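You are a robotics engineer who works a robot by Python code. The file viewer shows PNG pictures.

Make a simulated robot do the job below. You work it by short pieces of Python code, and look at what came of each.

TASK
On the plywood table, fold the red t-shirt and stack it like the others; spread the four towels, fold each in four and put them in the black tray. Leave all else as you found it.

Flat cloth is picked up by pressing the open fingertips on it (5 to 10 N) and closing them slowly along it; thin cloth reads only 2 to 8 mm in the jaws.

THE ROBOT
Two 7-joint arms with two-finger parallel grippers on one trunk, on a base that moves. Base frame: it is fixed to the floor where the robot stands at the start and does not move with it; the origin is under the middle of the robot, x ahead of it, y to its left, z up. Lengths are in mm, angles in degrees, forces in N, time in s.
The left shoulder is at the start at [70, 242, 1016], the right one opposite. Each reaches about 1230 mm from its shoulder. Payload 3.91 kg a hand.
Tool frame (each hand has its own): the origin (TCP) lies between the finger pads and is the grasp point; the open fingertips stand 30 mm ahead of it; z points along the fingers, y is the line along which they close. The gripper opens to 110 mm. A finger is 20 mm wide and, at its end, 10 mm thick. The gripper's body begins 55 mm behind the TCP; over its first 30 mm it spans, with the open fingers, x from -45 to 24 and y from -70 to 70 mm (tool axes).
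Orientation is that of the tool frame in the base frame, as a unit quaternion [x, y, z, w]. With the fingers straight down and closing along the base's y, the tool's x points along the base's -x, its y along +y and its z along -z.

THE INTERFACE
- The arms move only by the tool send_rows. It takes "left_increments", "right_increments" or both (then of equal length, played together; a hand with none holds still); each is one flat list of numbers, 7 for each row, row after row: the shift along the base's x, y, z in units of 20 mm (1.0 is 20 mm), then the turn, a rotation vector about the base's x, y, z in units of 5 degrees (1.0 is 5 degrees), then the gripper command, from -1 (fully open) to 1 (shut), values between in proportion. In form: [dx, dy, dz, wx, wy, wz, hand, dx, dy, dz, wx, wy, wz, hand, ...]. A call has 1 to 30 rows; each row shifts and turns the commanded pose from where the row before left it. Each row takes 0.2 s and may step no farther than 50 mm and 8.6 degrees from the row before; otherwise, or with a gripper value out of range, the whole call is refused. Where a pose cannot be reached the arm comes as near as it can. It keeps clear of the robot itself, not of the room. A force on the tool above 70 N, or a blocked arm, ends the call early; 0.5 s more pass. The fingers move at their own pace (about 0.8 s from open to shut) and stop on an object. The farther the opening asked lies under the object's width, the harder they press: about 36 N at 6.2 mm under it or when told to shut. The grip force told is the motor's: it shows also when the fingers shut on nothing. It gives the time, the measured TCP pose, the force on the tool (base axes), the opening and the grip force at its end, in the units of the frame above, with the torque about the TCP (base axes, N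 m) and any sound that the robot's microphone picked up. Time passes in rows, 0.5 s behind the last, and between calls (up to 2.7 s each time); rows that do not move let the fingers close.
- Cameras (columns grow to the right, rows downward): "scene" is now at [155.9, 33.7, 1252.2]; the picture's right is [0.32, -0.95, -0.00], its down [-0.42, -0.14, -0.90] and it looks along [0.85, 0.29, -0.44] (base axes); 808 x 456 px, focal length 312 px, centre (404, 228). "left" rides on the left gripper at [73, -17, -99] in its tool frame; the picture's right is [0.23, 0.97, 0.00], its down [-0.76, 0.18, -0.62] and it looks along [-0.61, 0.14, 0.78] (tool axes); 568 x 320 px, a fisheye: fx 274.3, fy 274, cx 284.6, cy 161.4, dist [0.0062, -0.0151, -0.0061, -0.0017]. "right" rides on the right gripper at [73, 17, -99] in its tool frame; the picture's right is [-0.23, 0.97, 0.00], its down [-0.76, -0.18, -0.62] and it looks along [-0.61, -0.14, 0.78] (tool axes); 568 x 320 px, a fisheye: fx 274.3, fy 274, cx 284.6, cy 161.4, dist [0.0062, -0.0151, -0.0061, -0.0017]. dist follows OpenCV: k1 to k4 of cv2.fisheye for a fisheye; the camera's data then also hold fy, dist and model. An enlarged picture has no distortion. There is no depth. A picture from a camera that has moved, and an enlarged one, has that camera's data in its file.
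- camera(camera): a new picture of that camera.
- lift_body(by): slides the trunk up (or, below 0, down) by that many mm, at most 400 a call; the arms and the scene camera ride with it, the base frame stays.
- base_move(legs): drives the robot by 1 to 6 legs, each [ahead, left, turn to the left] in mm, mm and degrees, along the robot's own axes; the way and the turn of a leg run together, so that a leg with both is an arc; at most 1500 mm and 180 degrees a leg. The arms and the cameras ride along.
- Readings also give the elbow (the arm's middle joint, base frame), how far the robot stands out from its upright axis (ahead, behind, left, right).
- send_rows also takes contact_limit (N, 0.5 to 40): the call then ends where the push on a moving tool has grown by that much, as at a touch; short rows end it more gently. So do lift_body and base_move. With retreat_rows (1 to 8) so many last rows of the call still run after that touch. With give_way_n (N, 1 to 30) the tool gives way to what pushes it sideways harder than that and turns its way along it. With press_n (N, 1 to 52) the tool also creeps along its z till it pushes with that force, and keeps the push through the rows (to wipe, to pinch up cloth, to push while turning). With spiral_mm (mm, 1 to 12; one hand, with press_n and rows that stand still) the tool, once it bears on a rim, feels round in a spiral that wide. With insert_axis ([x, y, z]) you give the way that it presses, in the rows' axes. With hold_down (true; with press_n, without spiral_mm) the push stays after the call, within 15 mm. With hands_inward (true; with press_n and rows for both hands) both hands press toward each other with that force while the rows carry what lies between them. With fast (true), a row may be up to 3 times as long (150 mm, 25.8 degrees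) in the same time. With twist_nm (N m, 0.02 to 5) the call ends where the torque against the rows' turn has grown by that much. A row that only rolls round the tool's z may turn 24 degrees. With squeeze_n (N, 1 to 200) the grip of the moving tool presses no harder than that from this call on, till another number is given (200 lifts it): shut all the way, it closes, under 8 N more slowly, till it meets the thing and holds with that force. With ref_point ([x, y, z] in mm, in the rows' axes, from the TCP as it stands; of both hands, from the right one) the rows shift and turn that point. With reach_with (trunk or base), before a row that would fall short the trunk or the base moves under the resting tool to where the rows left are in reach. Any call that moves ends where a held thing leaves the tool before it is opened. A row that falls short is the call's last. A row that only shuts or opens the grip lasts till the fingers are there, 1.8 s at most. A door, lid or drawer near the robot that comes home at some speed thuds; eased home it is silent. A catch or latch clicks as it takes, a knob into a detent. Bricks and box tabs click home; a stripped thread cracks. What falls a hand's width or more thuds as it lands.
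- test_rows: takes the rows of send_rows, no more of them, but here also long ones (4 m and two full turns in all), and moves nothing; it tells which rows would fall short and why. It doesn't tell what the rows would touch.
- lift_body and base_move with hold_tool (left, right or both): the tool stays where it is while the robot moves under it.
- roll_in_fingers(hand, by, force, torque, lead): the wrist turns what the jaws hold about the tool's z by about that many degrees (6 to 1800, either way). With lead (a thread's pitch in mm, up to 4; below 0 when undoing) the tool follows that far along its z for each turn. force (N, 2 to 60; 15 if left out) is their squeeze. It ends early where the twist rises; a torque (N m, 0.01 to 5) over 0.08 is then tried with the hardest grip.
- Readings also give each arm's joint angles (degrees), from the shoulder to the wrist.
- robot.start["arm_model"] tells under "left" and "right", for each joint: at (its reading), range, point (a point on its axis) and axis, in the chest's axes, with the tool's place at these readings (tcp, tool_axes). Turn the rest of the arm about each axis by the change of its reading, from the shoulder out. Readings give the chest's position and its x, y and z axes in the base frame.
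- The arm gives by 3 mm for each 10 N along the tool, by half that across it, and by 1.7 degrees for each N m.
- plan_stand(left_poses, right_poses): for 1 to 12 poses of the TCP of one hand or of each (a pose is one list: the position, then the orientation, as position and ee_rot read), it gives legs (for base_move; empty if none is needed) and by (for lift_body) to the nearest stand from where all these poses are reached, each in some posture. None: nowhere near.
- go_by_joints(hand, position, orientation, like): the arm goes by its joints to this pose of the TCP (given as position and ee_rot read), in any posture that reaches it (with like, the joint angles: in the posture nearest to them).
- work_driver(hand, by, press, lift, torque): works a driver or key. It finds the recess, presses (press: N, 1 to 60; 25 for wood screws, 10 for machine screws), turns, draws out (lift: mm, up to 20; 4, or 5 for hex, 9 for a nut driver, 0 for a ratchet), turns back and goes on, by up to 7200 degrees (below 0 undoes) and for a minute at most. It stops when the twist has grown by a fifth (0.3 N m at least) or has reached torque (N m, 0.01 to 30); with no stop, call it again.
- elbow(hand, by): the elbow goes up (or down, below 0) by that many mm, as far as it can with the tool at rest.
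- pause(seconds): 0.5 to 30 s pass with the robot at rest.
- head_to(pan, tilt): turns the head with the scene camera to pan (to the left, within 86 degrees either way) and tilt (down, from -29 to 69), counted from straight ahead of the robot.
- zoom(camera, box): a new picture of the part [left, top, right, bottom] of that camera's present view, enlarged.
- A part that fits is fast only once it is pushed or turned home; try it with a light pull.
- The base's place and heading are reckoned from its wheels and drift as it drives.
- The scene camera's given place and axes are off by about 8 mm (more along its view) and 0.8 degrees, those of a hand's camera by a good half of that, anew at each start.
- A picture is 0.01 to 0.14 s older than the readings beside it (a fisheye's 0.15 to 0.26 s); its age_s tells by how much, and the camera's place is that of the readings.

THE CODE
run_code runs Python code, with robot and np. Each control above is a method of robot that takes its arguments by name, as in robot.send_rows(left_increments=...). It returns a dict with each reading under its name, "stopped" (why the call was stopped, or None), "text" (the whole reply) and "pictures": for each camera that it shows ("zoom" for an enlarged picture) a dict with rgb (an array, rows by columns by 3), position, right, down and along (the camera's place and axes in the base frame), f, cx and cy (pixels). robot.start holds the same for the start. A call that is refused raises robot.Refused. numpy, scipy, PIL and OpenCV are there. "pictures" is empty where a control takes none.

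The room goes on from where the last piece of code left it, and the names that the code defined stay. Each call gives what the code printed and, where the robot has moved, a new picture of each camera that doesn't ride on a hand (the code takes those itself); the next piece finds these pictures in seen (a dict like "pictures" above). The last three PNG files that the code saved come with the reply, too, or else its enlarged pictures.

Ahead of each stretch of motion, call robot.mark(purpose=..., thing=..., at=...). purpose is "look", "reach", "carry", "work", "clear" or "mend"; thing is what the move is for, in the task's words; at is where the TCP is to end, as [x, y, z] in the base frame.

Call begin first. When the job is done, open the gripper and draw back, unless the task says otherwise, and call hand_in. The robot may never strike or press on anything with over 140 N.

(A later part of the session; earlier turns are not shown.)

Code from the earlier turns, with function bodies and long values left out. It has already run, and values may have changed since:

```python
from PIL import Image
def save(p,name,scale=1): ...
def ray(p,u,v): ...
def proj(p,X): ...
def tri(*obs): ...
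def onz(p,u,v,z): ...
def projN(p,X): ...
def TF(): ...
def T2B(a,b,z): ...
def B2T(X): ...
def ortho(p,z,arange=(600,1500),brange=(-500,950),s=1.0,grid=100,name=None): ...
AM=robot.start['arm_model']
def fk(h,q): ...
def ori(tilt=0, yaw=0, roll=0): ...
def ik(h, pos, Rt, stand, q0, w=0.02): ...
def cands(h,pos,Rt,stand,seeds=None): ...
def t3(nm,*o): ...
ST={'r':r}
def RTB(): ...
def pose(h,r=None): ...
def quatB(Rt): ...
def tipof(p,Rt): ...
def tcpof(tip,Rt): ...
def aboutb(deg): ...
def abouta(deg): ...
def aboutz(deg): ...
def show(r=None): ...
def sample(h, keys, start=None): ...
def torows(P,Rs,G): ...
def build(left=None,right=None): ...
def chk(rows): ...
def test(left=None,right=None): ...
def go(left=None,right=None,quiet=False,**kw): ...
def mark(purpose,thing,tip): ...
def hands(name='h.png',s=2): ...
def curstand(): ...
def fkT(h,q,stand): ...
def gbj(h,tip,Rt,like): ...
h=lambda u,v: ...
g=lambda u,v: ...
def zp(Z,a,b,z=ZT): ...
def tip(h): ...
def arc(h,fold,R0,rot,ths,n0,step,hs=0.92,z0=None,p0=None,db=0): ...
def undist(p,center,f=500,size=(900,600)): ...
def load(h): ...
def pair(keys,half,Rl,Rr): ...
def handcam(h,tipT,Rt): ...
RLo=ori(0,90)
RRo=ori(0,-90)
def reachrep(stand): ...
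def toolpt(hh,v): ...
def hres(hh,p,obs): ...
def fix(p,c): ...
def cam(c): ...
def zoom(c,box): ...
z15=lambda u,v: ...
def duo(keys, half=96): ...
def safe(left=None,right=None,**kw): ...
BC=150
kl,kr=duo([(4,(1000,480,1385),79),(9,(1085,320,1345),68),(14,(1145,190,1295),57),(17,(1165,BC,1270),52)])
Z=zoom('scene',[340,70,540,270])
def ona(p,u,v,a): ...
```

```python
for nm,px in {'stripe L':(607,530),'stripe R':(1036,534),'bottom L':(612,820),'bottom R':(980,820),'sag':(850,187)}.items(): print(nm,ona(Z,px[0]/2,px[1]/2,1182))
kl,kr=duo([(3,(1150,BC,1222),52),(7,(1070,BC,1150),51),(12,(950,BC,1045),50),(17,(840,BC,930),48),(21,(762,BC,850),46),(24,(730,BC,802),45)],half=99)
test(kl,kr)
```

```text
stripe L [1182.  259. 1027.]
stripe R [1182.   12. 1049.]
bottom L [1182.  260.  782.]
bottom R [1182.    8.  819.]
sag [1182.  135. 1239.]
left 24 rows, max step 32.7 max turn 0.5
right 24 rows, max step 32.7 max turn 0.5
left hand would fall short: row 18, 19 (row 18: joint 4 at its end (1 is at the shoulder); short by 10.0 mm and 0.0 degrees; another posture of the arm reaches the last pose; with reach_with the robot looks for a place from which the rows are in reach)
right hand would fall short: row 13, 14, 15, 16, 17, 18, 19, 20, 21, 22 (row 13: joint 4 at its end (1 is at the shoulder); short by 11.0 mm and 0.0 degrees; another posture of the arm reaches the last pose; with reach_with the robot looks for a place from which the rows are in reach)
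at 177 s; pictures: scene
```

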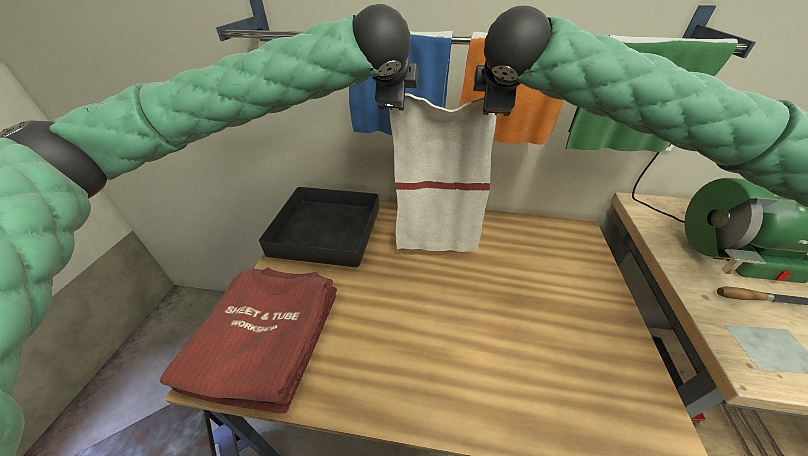

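```python
def shoulder(hh):
    r=ST['r'];return B2T(np.array(r['chest position'])+np.array(r['chest axes']).T@np.array(AM[hh]['point'][1]))
print(shoulder('left'),shoulder('right'))
def dists(hh,keys):
    P,Rs,G=sample(hh,keys);return np.array([np.linalg.norm(P[i]-190*Rs[i][:,2]-shoulder(hh)) for i in range(len(P))]).round()
BC=175
kl,kr=duo([(3,(1200,BC-8,1262),50),(6,(1172,BC,1215),46),(10,(1075,BC,1125),38),(15,(950,BC,1000),28),(19,(850,BC,900),28),(22,(785,BC,838),34),(25,(748,BC,802),42)],half=102)
print(dists('left',kl),dists('right',kr));test(kl,kr)
```

```text
[ 364.43  361.49 1293.89] [ 434.44 -118.42 1293.16]
[648. 666. 678. 682. 680. 670. 659. 645. 625. 602. 581. 563. 546. 529. 514. 500. 481. 465. 451. 439. 427. 418. 413. 411. 411. 413.] [594. 615. 628. 634. 633. 625. 615. 601. 582. 560. 540. 523. 507. 491. 478. 465. 449. 436. 425. 417. 409. 404. 404. 405. 409. 414.]
left 25 rows, max step 36.3 max turn 2.7
right 25 rows, max step 36.3 max turn 2.7
every row is in reach
at 177 s; pictures: scene
```

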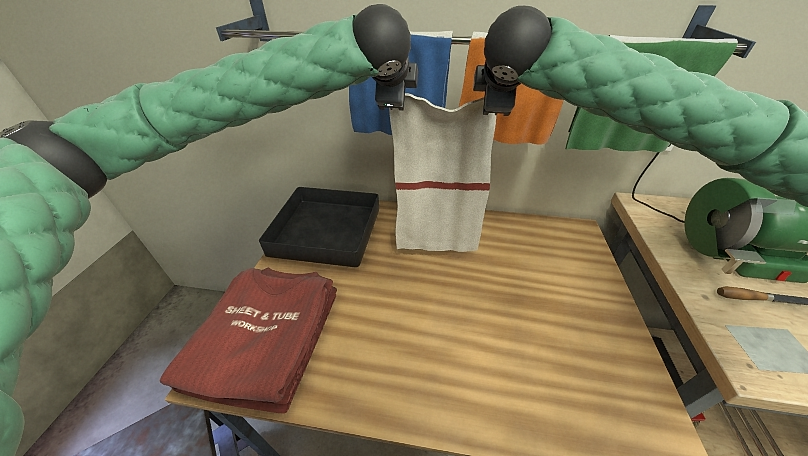

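```python
kl,kr=duo([(3,(1198,BC-8,1262),50),(6,(1165,BC,1225),46),(10,(1070,BC,1145),37),(15,(948,BC,1020),24),(19,(848,BC,912),22),(22,(780,BC,842),30),(25,(738,BC,800),40)],half=102)
print(dists('right',kr))
mark('work','white towel, spread',(719,BC+102,823))
safe(kl,kr)
L3,R3=hands()
Z=zoom('scene',[300,190,600,420]);save(Z,'a.png',1.5)
```

```text
[594. 614. 627. 632. 631. 622. 609. 596. 578. 558. 539. 523. 509. 495. 482. 471. 455. 441. 430. 422. 410. 403. 400. 401. 405. 410.]
t 183.3 stopped: None
left tip [737.2 280.1 799.2] z [ 0.64 -0.   -0.77] F [-0.5 -0.2  0. ] open 2.6 gf 36.3 q [47, 48, -104, 143, -4, -89, 3] elb [ 580.  777. 1020.]
right tip [737.9  75.  799.9] z [ 0.64 -0.   -0.76] F [0.8 1.5 0.4] open 2.6 gf 36.0 q [47, 40, -106, 142, -3, -108, 18] elb [ 784. -387.  982.]
["left joints allow a turn about the tool's z of: [210.0, -260.0]", "right joints allow a turn about the tool's z of: [230.0, -240.0]"]
at 183 s; pictures: scene, h.png, a.png
```

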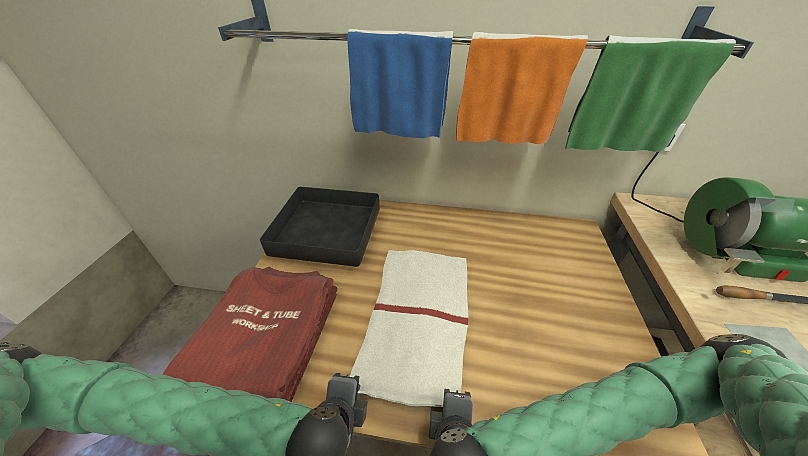

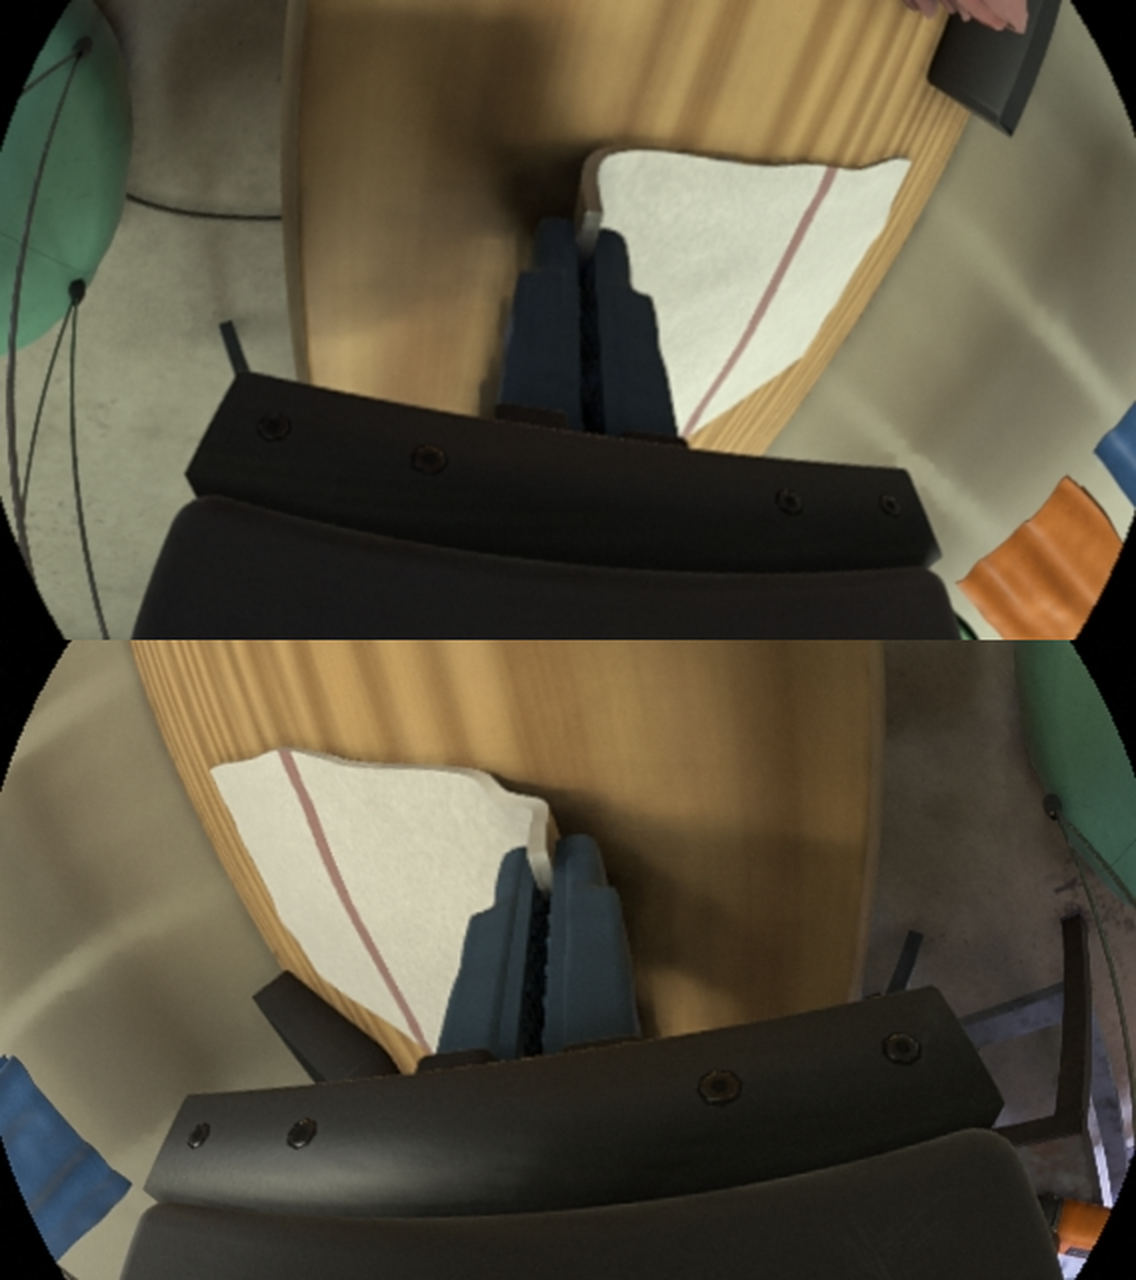

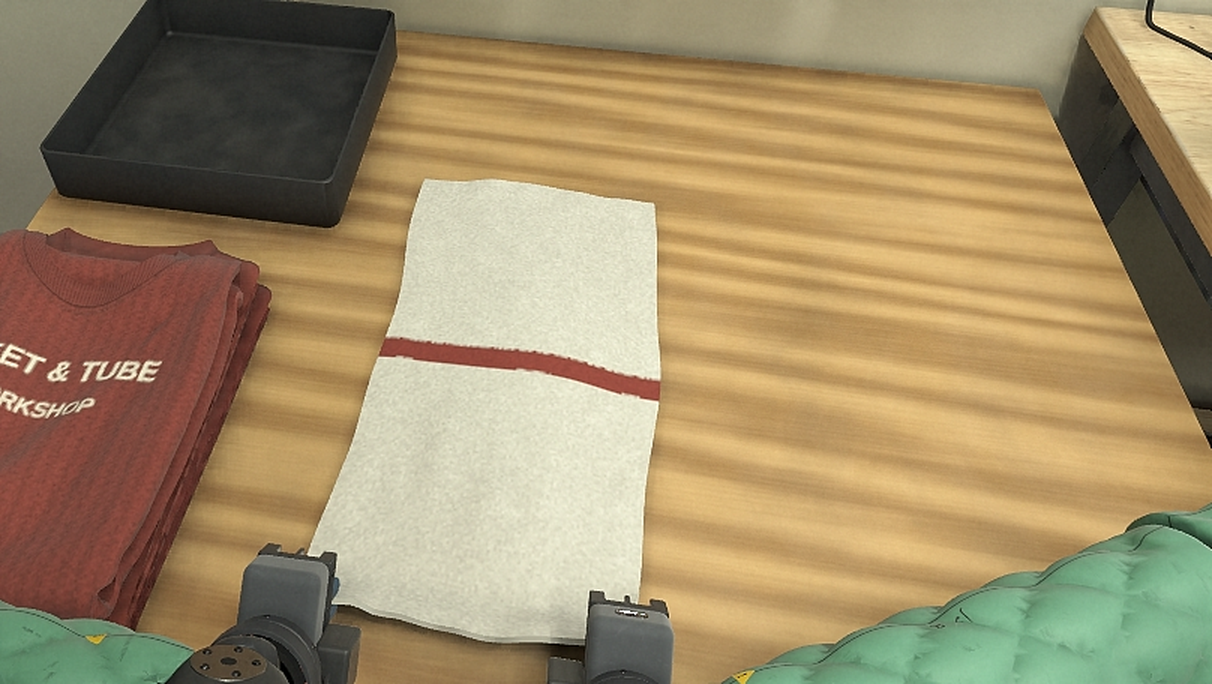

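```python
ortho(Z,785,arange=(680,1280),brange=(-20,380),s=1.7,grid=50,name='a.png')
print(ST['r']['chest position'])
kl,kr=duo([(2,(737,BC+2,795),40),(4,(739,BC+2,798),40,14),(7,(716,BC+2,803),40,20),(9,(722,BC+2,824),37,26),(12,(800,BC+2,845),30,36)],half=102)
print(dists('left',kl),dists('right',kr));test(kl,kr)
```

```text
[277.7, 216.0, 1289.9]
[409. 411. 412. 412. 411. 407. 399. 394. 387. 381. 384. 400. 426.] [411. 414. 414. 414. 413. 409. 404. 400. 392. 384. 383. 393. 413.]
left 12 rows, max step 38.4 max turn 2.3
right 12 rows, max step 38.4 max turn 2.3
left hand would fall short: row 8, 9 (row 8: joint 4 at its end (1 is at the shoulder); short by 12.0 mm and 2.0 degrees; another posture of the arm reaches the last pose; with reach_with the robot looks for a place from which the rows are in reach)
right hand would fall short: row 8, 9 (row 8: joint 4 at its end (1 is at the shoulder); short by 6.0 mm and 1.0 degrees; another posture of the arm reaches the last pose; with reach_with the robot looks for a place from which the rows are in reach)
at 183 s; pictures: scene, a.png
```

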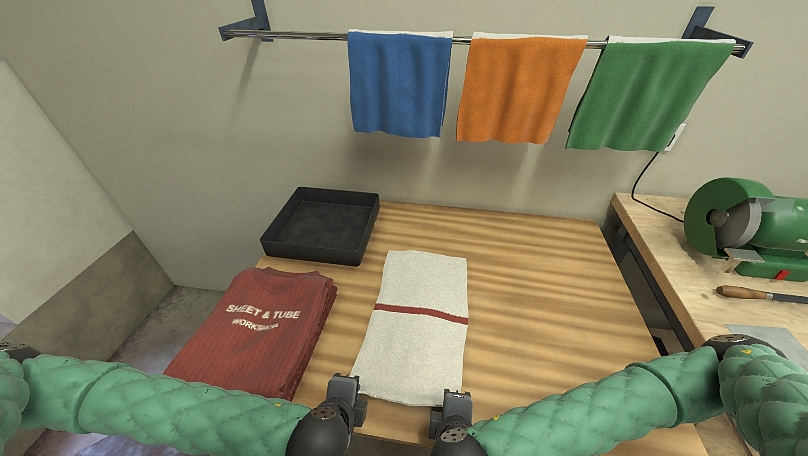

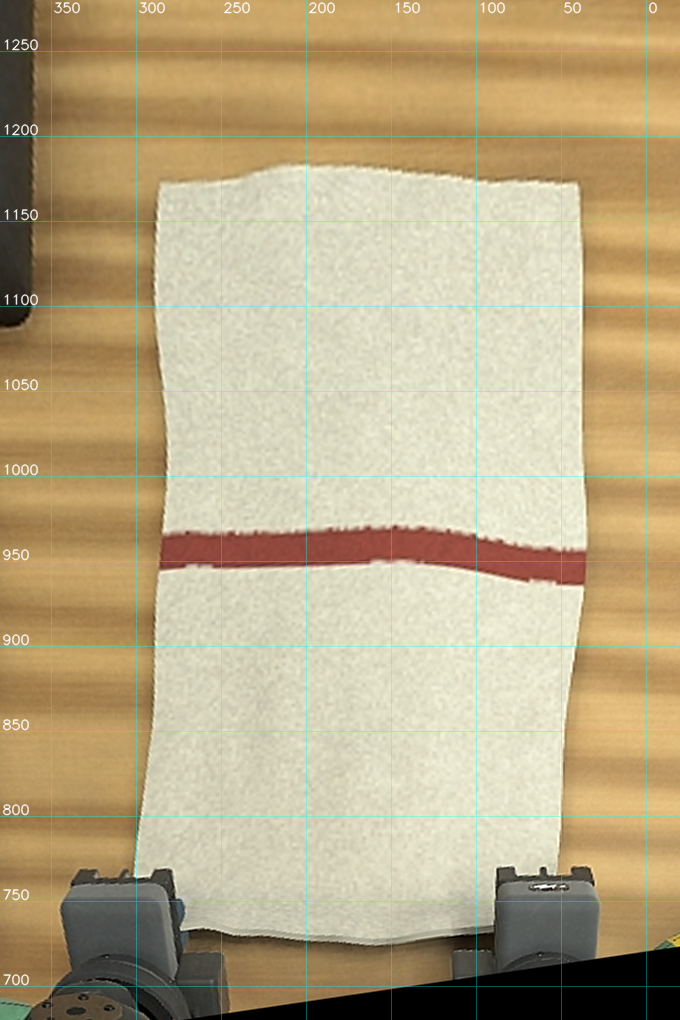

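```python
mark('clear','white towel, spread',(700,272,826))
ST['r']=robot.lift_body(by=25,hold_tool='both')
kl,kr=duo([(2,(737,170,794),40),(4,(739,170,797),40,14),(7,(715,170,801),40,20),(9,(720,170,824),37,26)],half=102)
k2l,k2r=duo([(13,(830,168,850),28,36),(18,(1030,165,850),10,44),(22,(1135,163,825),0,44),(25,(1144,163,793),0,44)],half=102)
safe(kl+k2l,kr+k2r)
L3,R3=hands()
Z=zoom('scene',[300,190,600,420]);ortho(Z,785,arange=(680,1280),brange=(-20,380),s=1.7,grid=50,name='a.png')
a=ortho(L3,785,arange=(1090,1210),brange=(200,320),s=4,grid=25);b=ortho(R3,785,arange=(1090,1210),brange=(0,120),s=4,grid=25)
Image.fromarray(np.hstack([a,b])).save('b.png')
```

```text
t 190.6 stopped: None
left tip [1144.1  265.1  793.3] z [-0.  0. -1.] F [-0.1  0.3  0.3] open 42.4 gf 0.0 q [66, 25, -86, 82, 68, -81, -40] elb [ 791.  618. 1110.]
right tip [1144.2   60.9  793.3] z [-0.  0. -1.] F [ 0.2  0.3 -0.2] open 44.5 gf 0.0 q [63, 38, -83, 91, 68, -80, -28] elb [ 872. -357. 1116.]
["left joints allow a turn about the tool's z of: [130.0, -260.0]", "right joints allow a turn about the tool's z of: [250.0, -140.0]"]
at 191 s; pictures: scene, h.png, a.png, b.png
```

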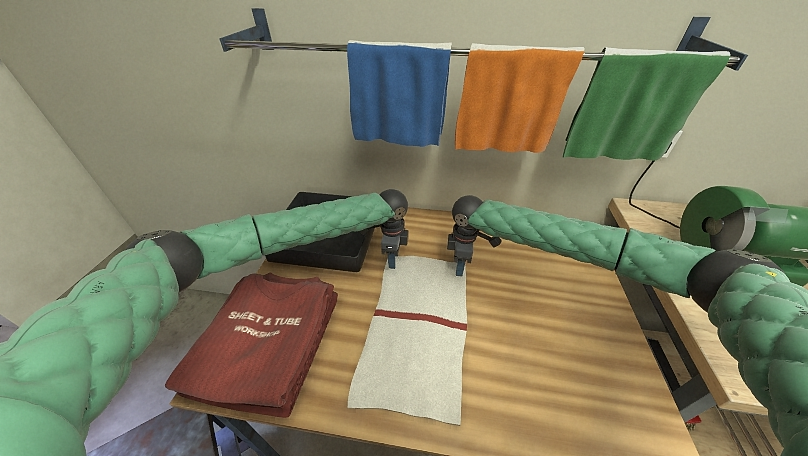

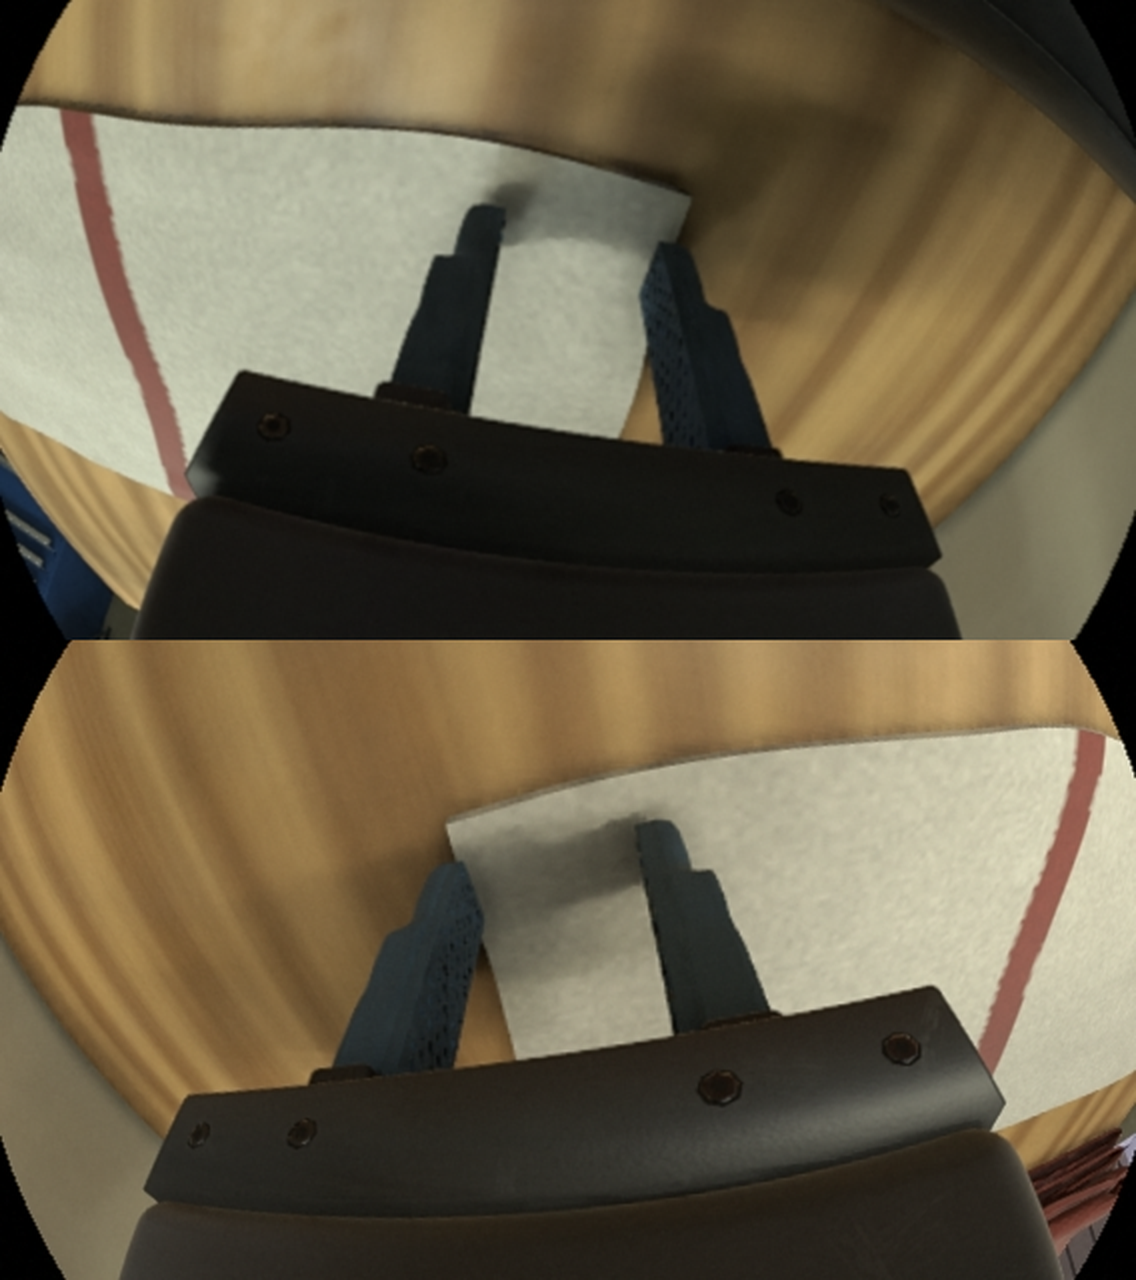

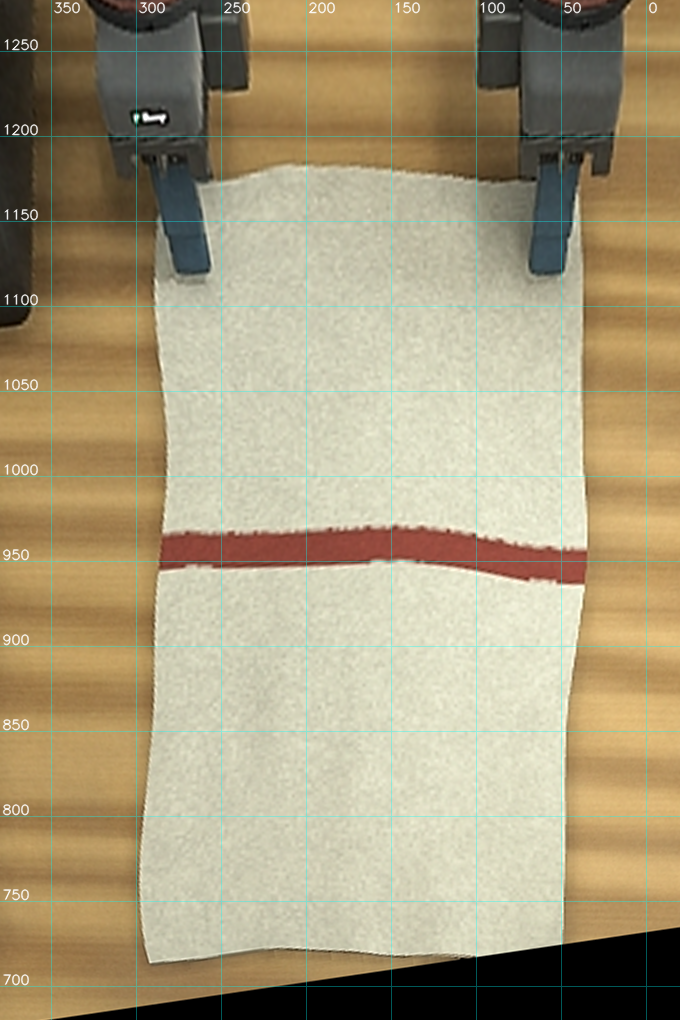

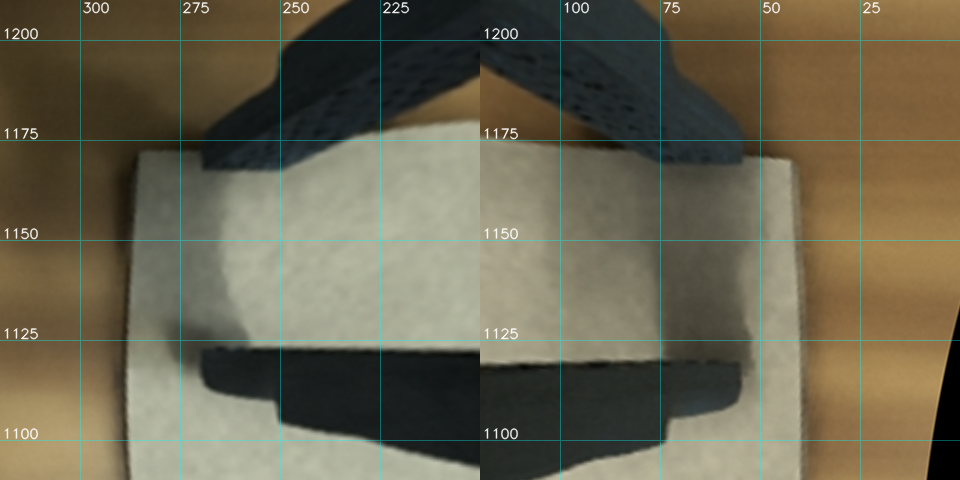

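```python
mark('work','white towel, first fold',(1126,265,814))
tl,tr=tip('left'),tip('right')
go([(2,tl+[0,1,-5]),(5,None)],[(2,tr+[-1,0,-5]),(5,None)],press_n=7)
tl,tr=tip('left'),tip('right')
go([(7,tl+[-18,0,0],None,0),(10,None)],[(7,tr+[-18,0,0],None,0),(10,None)],press_n=7)
L3,R3=hands()
```

```text
t 191.9 stopped: None
left tip [1144.6  266.2  783.4] z [-0.  0. -1.] F [-1.   0.5  8.6] open 42.4 gf 0.1 q [65, 24, -86, 81, 68, -80, -41] elb [ 790.  615. 1105.]
right tip [1143.3   61.   783.8] z [-0.  0. -1.] F [ 0.1 -1.1  7. ] open 44.5 gf 0.0 q [62, 37, -83, 90, 68, -80, -28] elb [ 871. -354. 1111.]
["left joints allow a turn about the tool's z of: [130.0, -260.0]", "right joints allow a turn about the tool's z of: [250.0, -140.0]"]
t 199.1 stopped: None
left tip [1126.7  266.   783.6] z [ 0. -0. -1.] F [-0.5 -0.9  6.8] open 6.5 gf 5.4 q [64, 26, -86, 84, 67, -81, -39] elb [ 782.  626. 1102.]
right tip [1125.5   61.5  784.1] z [ 0.  0. -1.] F [-0.5  0.4  5.3] open 4.4 gf 35.8 q [62, 38, -83, 93, 67, -80, -26] elb [ 866. -362. 1109.]
["left joints allow a turn about the tool's z of: [130.0, -250.0]", "right joints allow a turn about the tool's z of: [250.0, -150.0]"]
at 199 s; pictures: scene, h.png
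```

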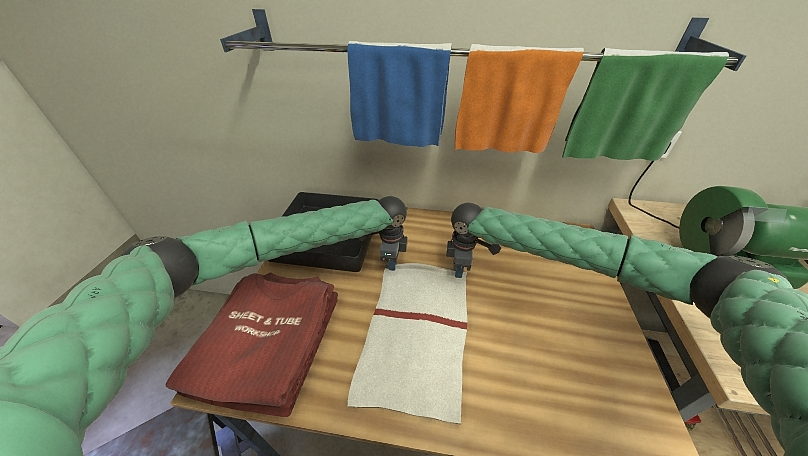

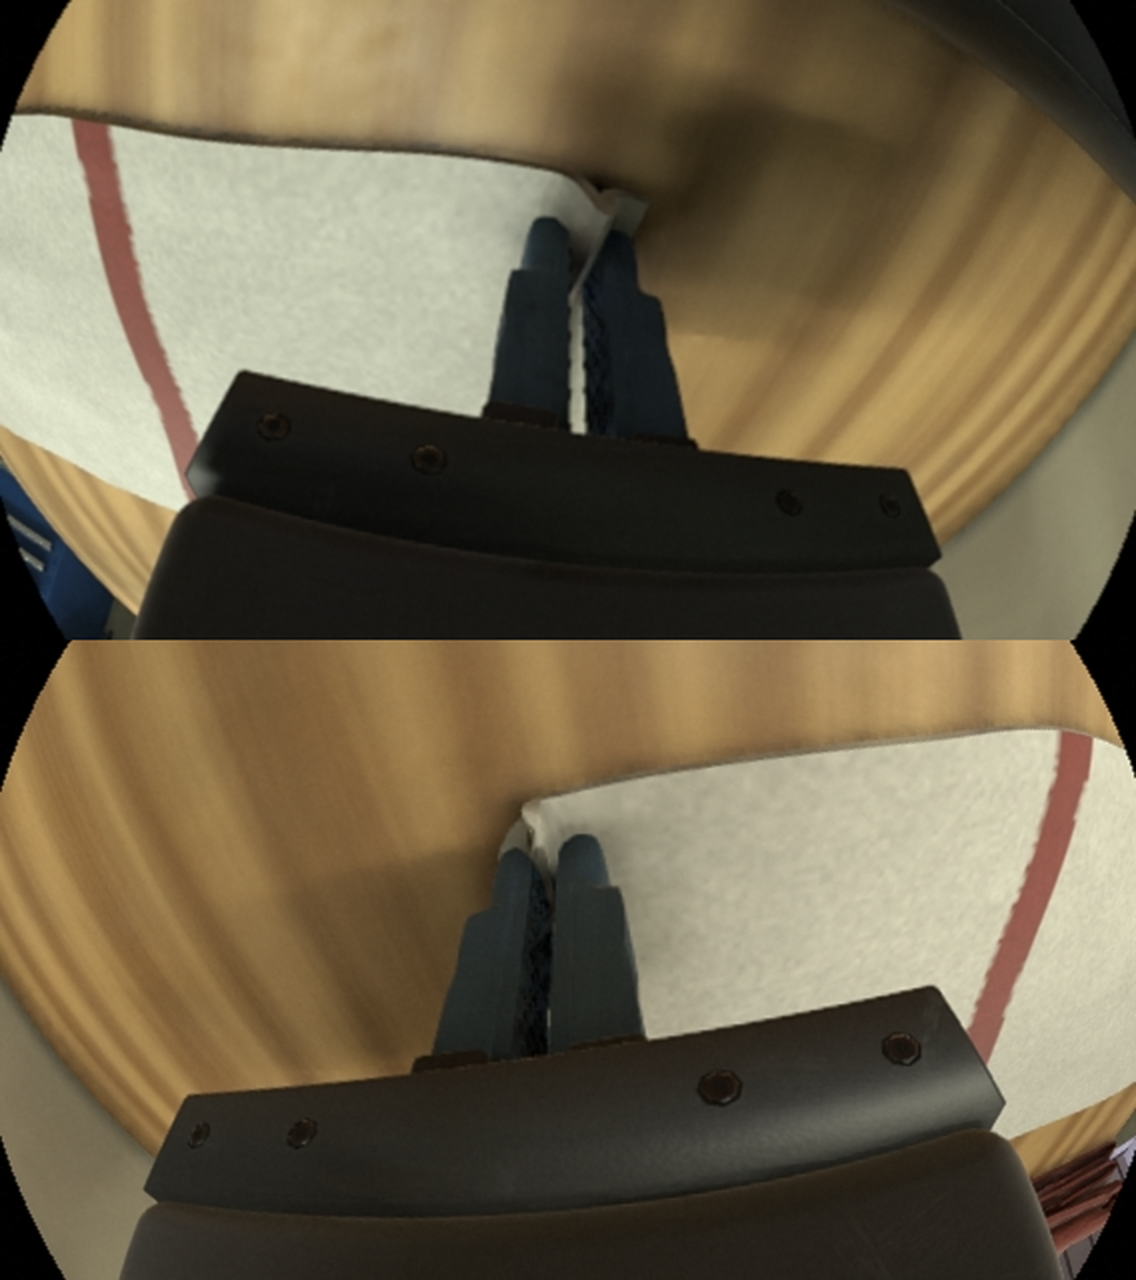

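```python
def fold1(a0,a1,b0,b1,half0,half1,skew0=0,skew1=0,zend=803,tend=42):
    mid=(a0+a1)/2;d=(a0-a1)/2;kl=[];kr=[]
    for n,th,hs,t in [(3,18,0.72,3),(6,45,0.80,8),(9,75,0.90,14),(12,105,0.90,20),(15,135,0.80,27),(18,160,0.72,36),(20,180,0,tend)]:
        s=(1-np.cos(np.radians(th)))/2;z=784+(zend-784)*s+d*hs*np.sin(np.radians(th));c=np.array([a0+(a1-a0)*s,b0+(b1-b0)*s,z]);e=np.array([skew0+(skew1-skew0)*s,half0+(half1-half0)*s,0])
        kl.append((n,c+e,aboutb(t)@RLo));kr.append((n,c-e,aboutb(t)@RRo))
    return kl,kr
kl,kr=fold1(1126,768,163.7,170,102.3,102.3)
print(dists('left',kl),dists('right',kr))
mark('work','white towel, first fold',(748,272,825))
safe(kl,kr)
L3,R3=hands()
Z=zoom('scene',[300,250,560,456]);ortho(Z,787,arange=(660,1020),brange=(-20,380),s=2,grid=50,name='a.png')
```

```text
[830. 821. 809. 796. 775. 747. 717. 682. 642. 604. 568. 531. 497. 466. 443. 428. 418. 415. 418. 428. 443.] [779. 771. 760. 747. 726. 699. 669. 635. 596. 560. 526. 492. 460. 434. 415. 405. 400. 400. 407. 420. 437.]
t 203.7 stopped: None
left tip [766.7 272.8 800.6] z [ 0.66  0.   -0.75] F [-0.3 -0.8  1.4] open 4.2 gf 36.2 q [47, 46, -104, 138, -5, -87, 3] elb [ 592.  766. 1039.]
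right tip [767.1  68.3 800.2] z [ 0.67 -0.   -0.75] F [1.3 2.2 1.8] open 4.2 gf 36.3 q [49, 41, -108, 139, -4, -103, 20] elb [ 790. -398. 1024.]
["left joints allow a turn about the tool's z of: [210.0, -250.0]", "right joints allow a turn about the tool's z of: [230.0, -230.0]"]
at 204 s; pictures: scene, h.png, a.png
```

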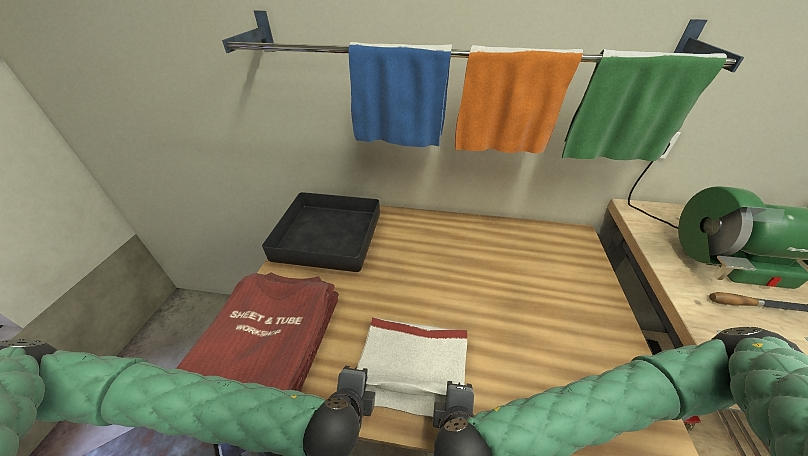

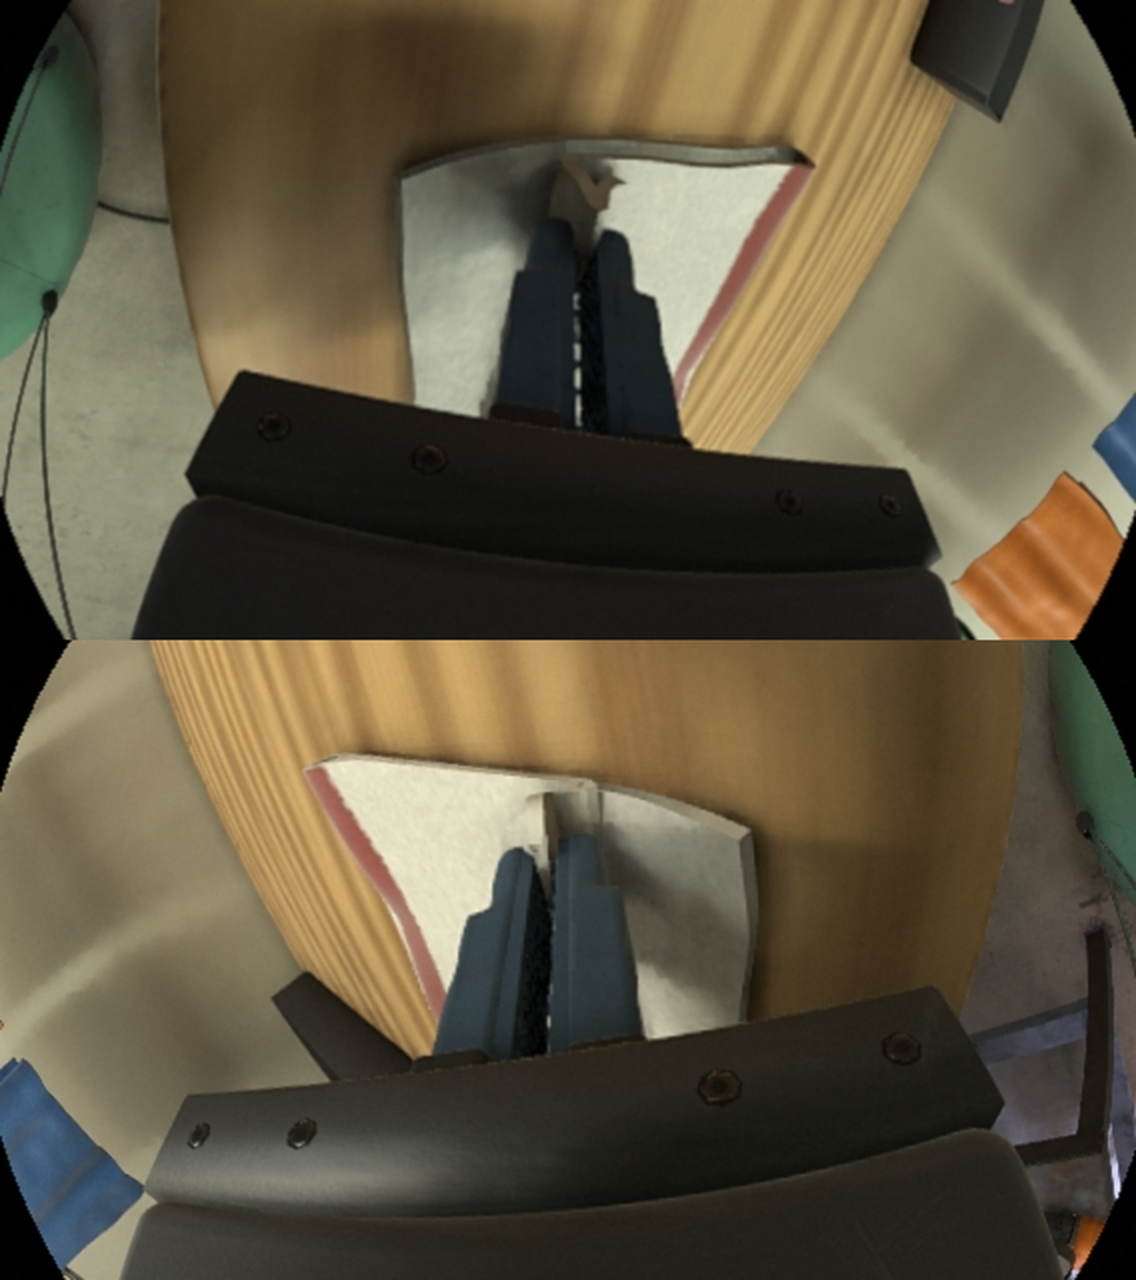

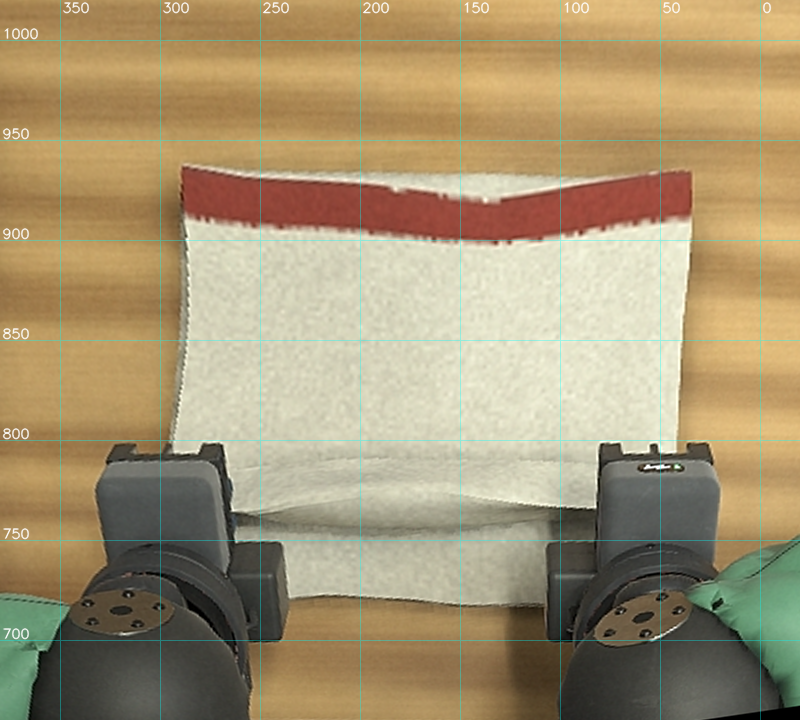

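```python
def unroll(a,b,half,z=790.5):
    return duo([(2,(a+1,b,802),38,16),(5,(a+8,b,799),14,48),(7,(a+8,b,z),0,56),(13,(a-74,b,z),0,56),(16,(a-72,b,835),0,56)],half=half)
kl,kr=unroll(767,170.5,102.3)
mark('clear','white towel, first fold',(695,272,865))
safe(kl,kr)
L3,R3=hands()
Z=zoom('scene',[300,250,560,456]);ortho(Z,789,arange=(660,1020),brange=(-20,380),s=2,grid=50,name='a.png')
```

```text
t 207.9 stopped: None
left tip [696.1 273.  834.5] z [ 0.01  0.01 -1.  ] F [0.2 0.  0.1] open 56.2 gf 0.0 q [56, 46, -96, 140, 51, -90, -3] elb [ 635.  768. 1085.]
right tip [695.   67.  834.8] z [ 0. -0. -1.] F [ 0.4  0.4 -0.4] open 56.2 gf 0.1 q [52, 45, -94, 142, 48, -93, 16] elb [ 797. -423. 1060.]
["left joints allow a turn about the tool's z of: [200.0, -200.0]", "right joints allow a turn about the tool's z of: [180.0, -220.0]"]
at 208 s; pictures: scene, h.png, a.png
```

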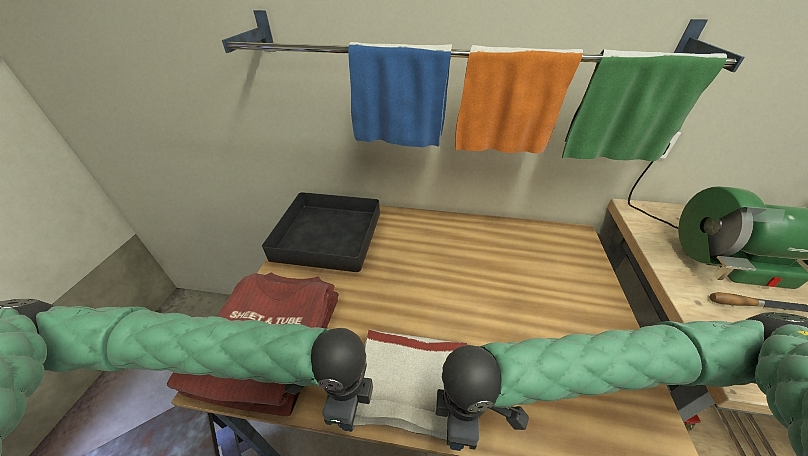

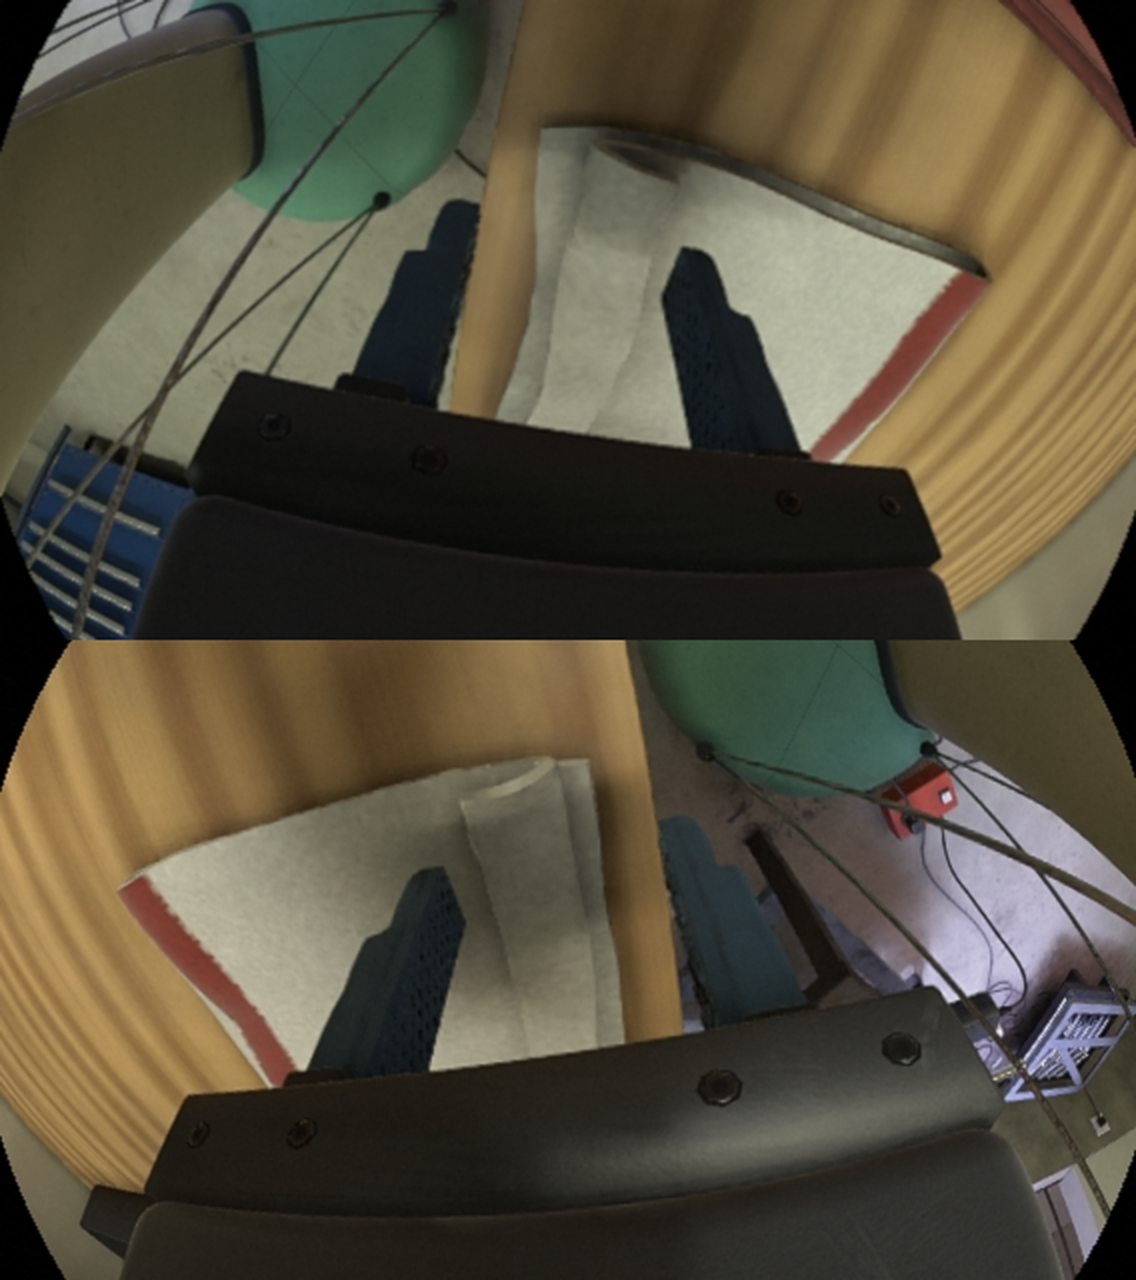

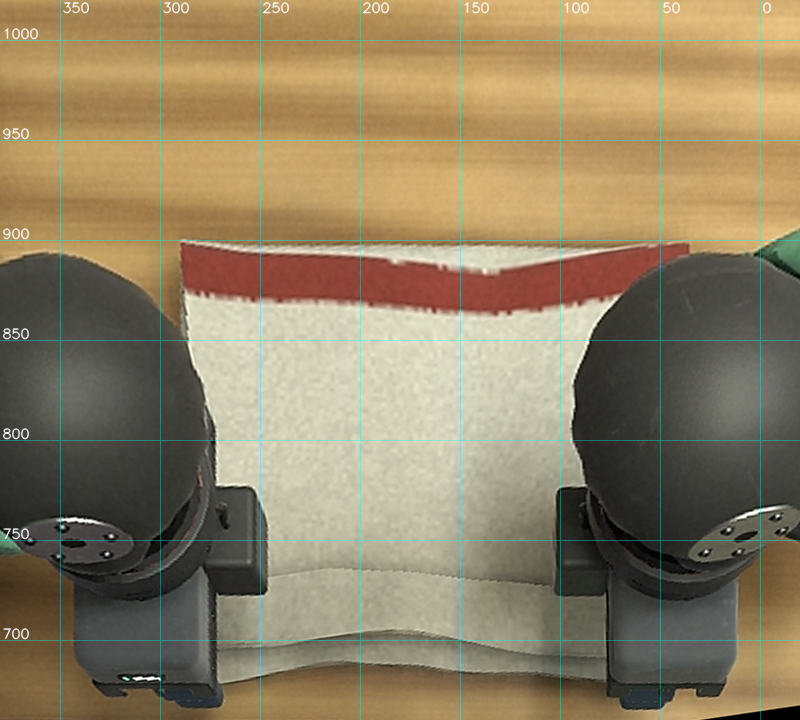

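```python
RLf=ori(0,0);RRn=ori(0,180)
mark('mend','white towel, curled hem',(868,166,835))
kl=[(6,(800,235,850),ori(0,45),90),(12,(866,166,812),RLf,110),(14,(866,166,797))]
kr=[(6,(684,100,845),ori(0,-135),64),(12,(683,168,812),RRn,70),(14,(683,168,795))]
safe(kl,kr)
L3,R3=hands()
ZR=zoom('right',[150,20,420,200]);ortho(ZR,786,arange=(640,800),brange=(20,320),s=3.5,grid=25,name='a.png')
```

```text
t 211.3 stopped: None
left tip [865.3 165.6 795.7] z [-0.01  0.   -1.  ] F [0.  0.  0.3] open 110.0 gf 0.0 q [70, 27, -104, 116, 64, -78, -94] elb [ 788.  644. 1141.]
right tip [683.2 167.8 794.6] z [ 0.01 -0.   -1.  ] F [ 0.1  0.3 -0.1] open 69.2 gf 0.0 q [36, 31, -82, 134, 40, -104, 101] elb [ 748. -319.  926.]
["left joints allow a turn about the tool's z of: [80.0, -300.0]", "right joints allow a turn about the tool's z of: [90.0, -320.0]"]
at 211 s; pictures: scene, h.png, a.png
```

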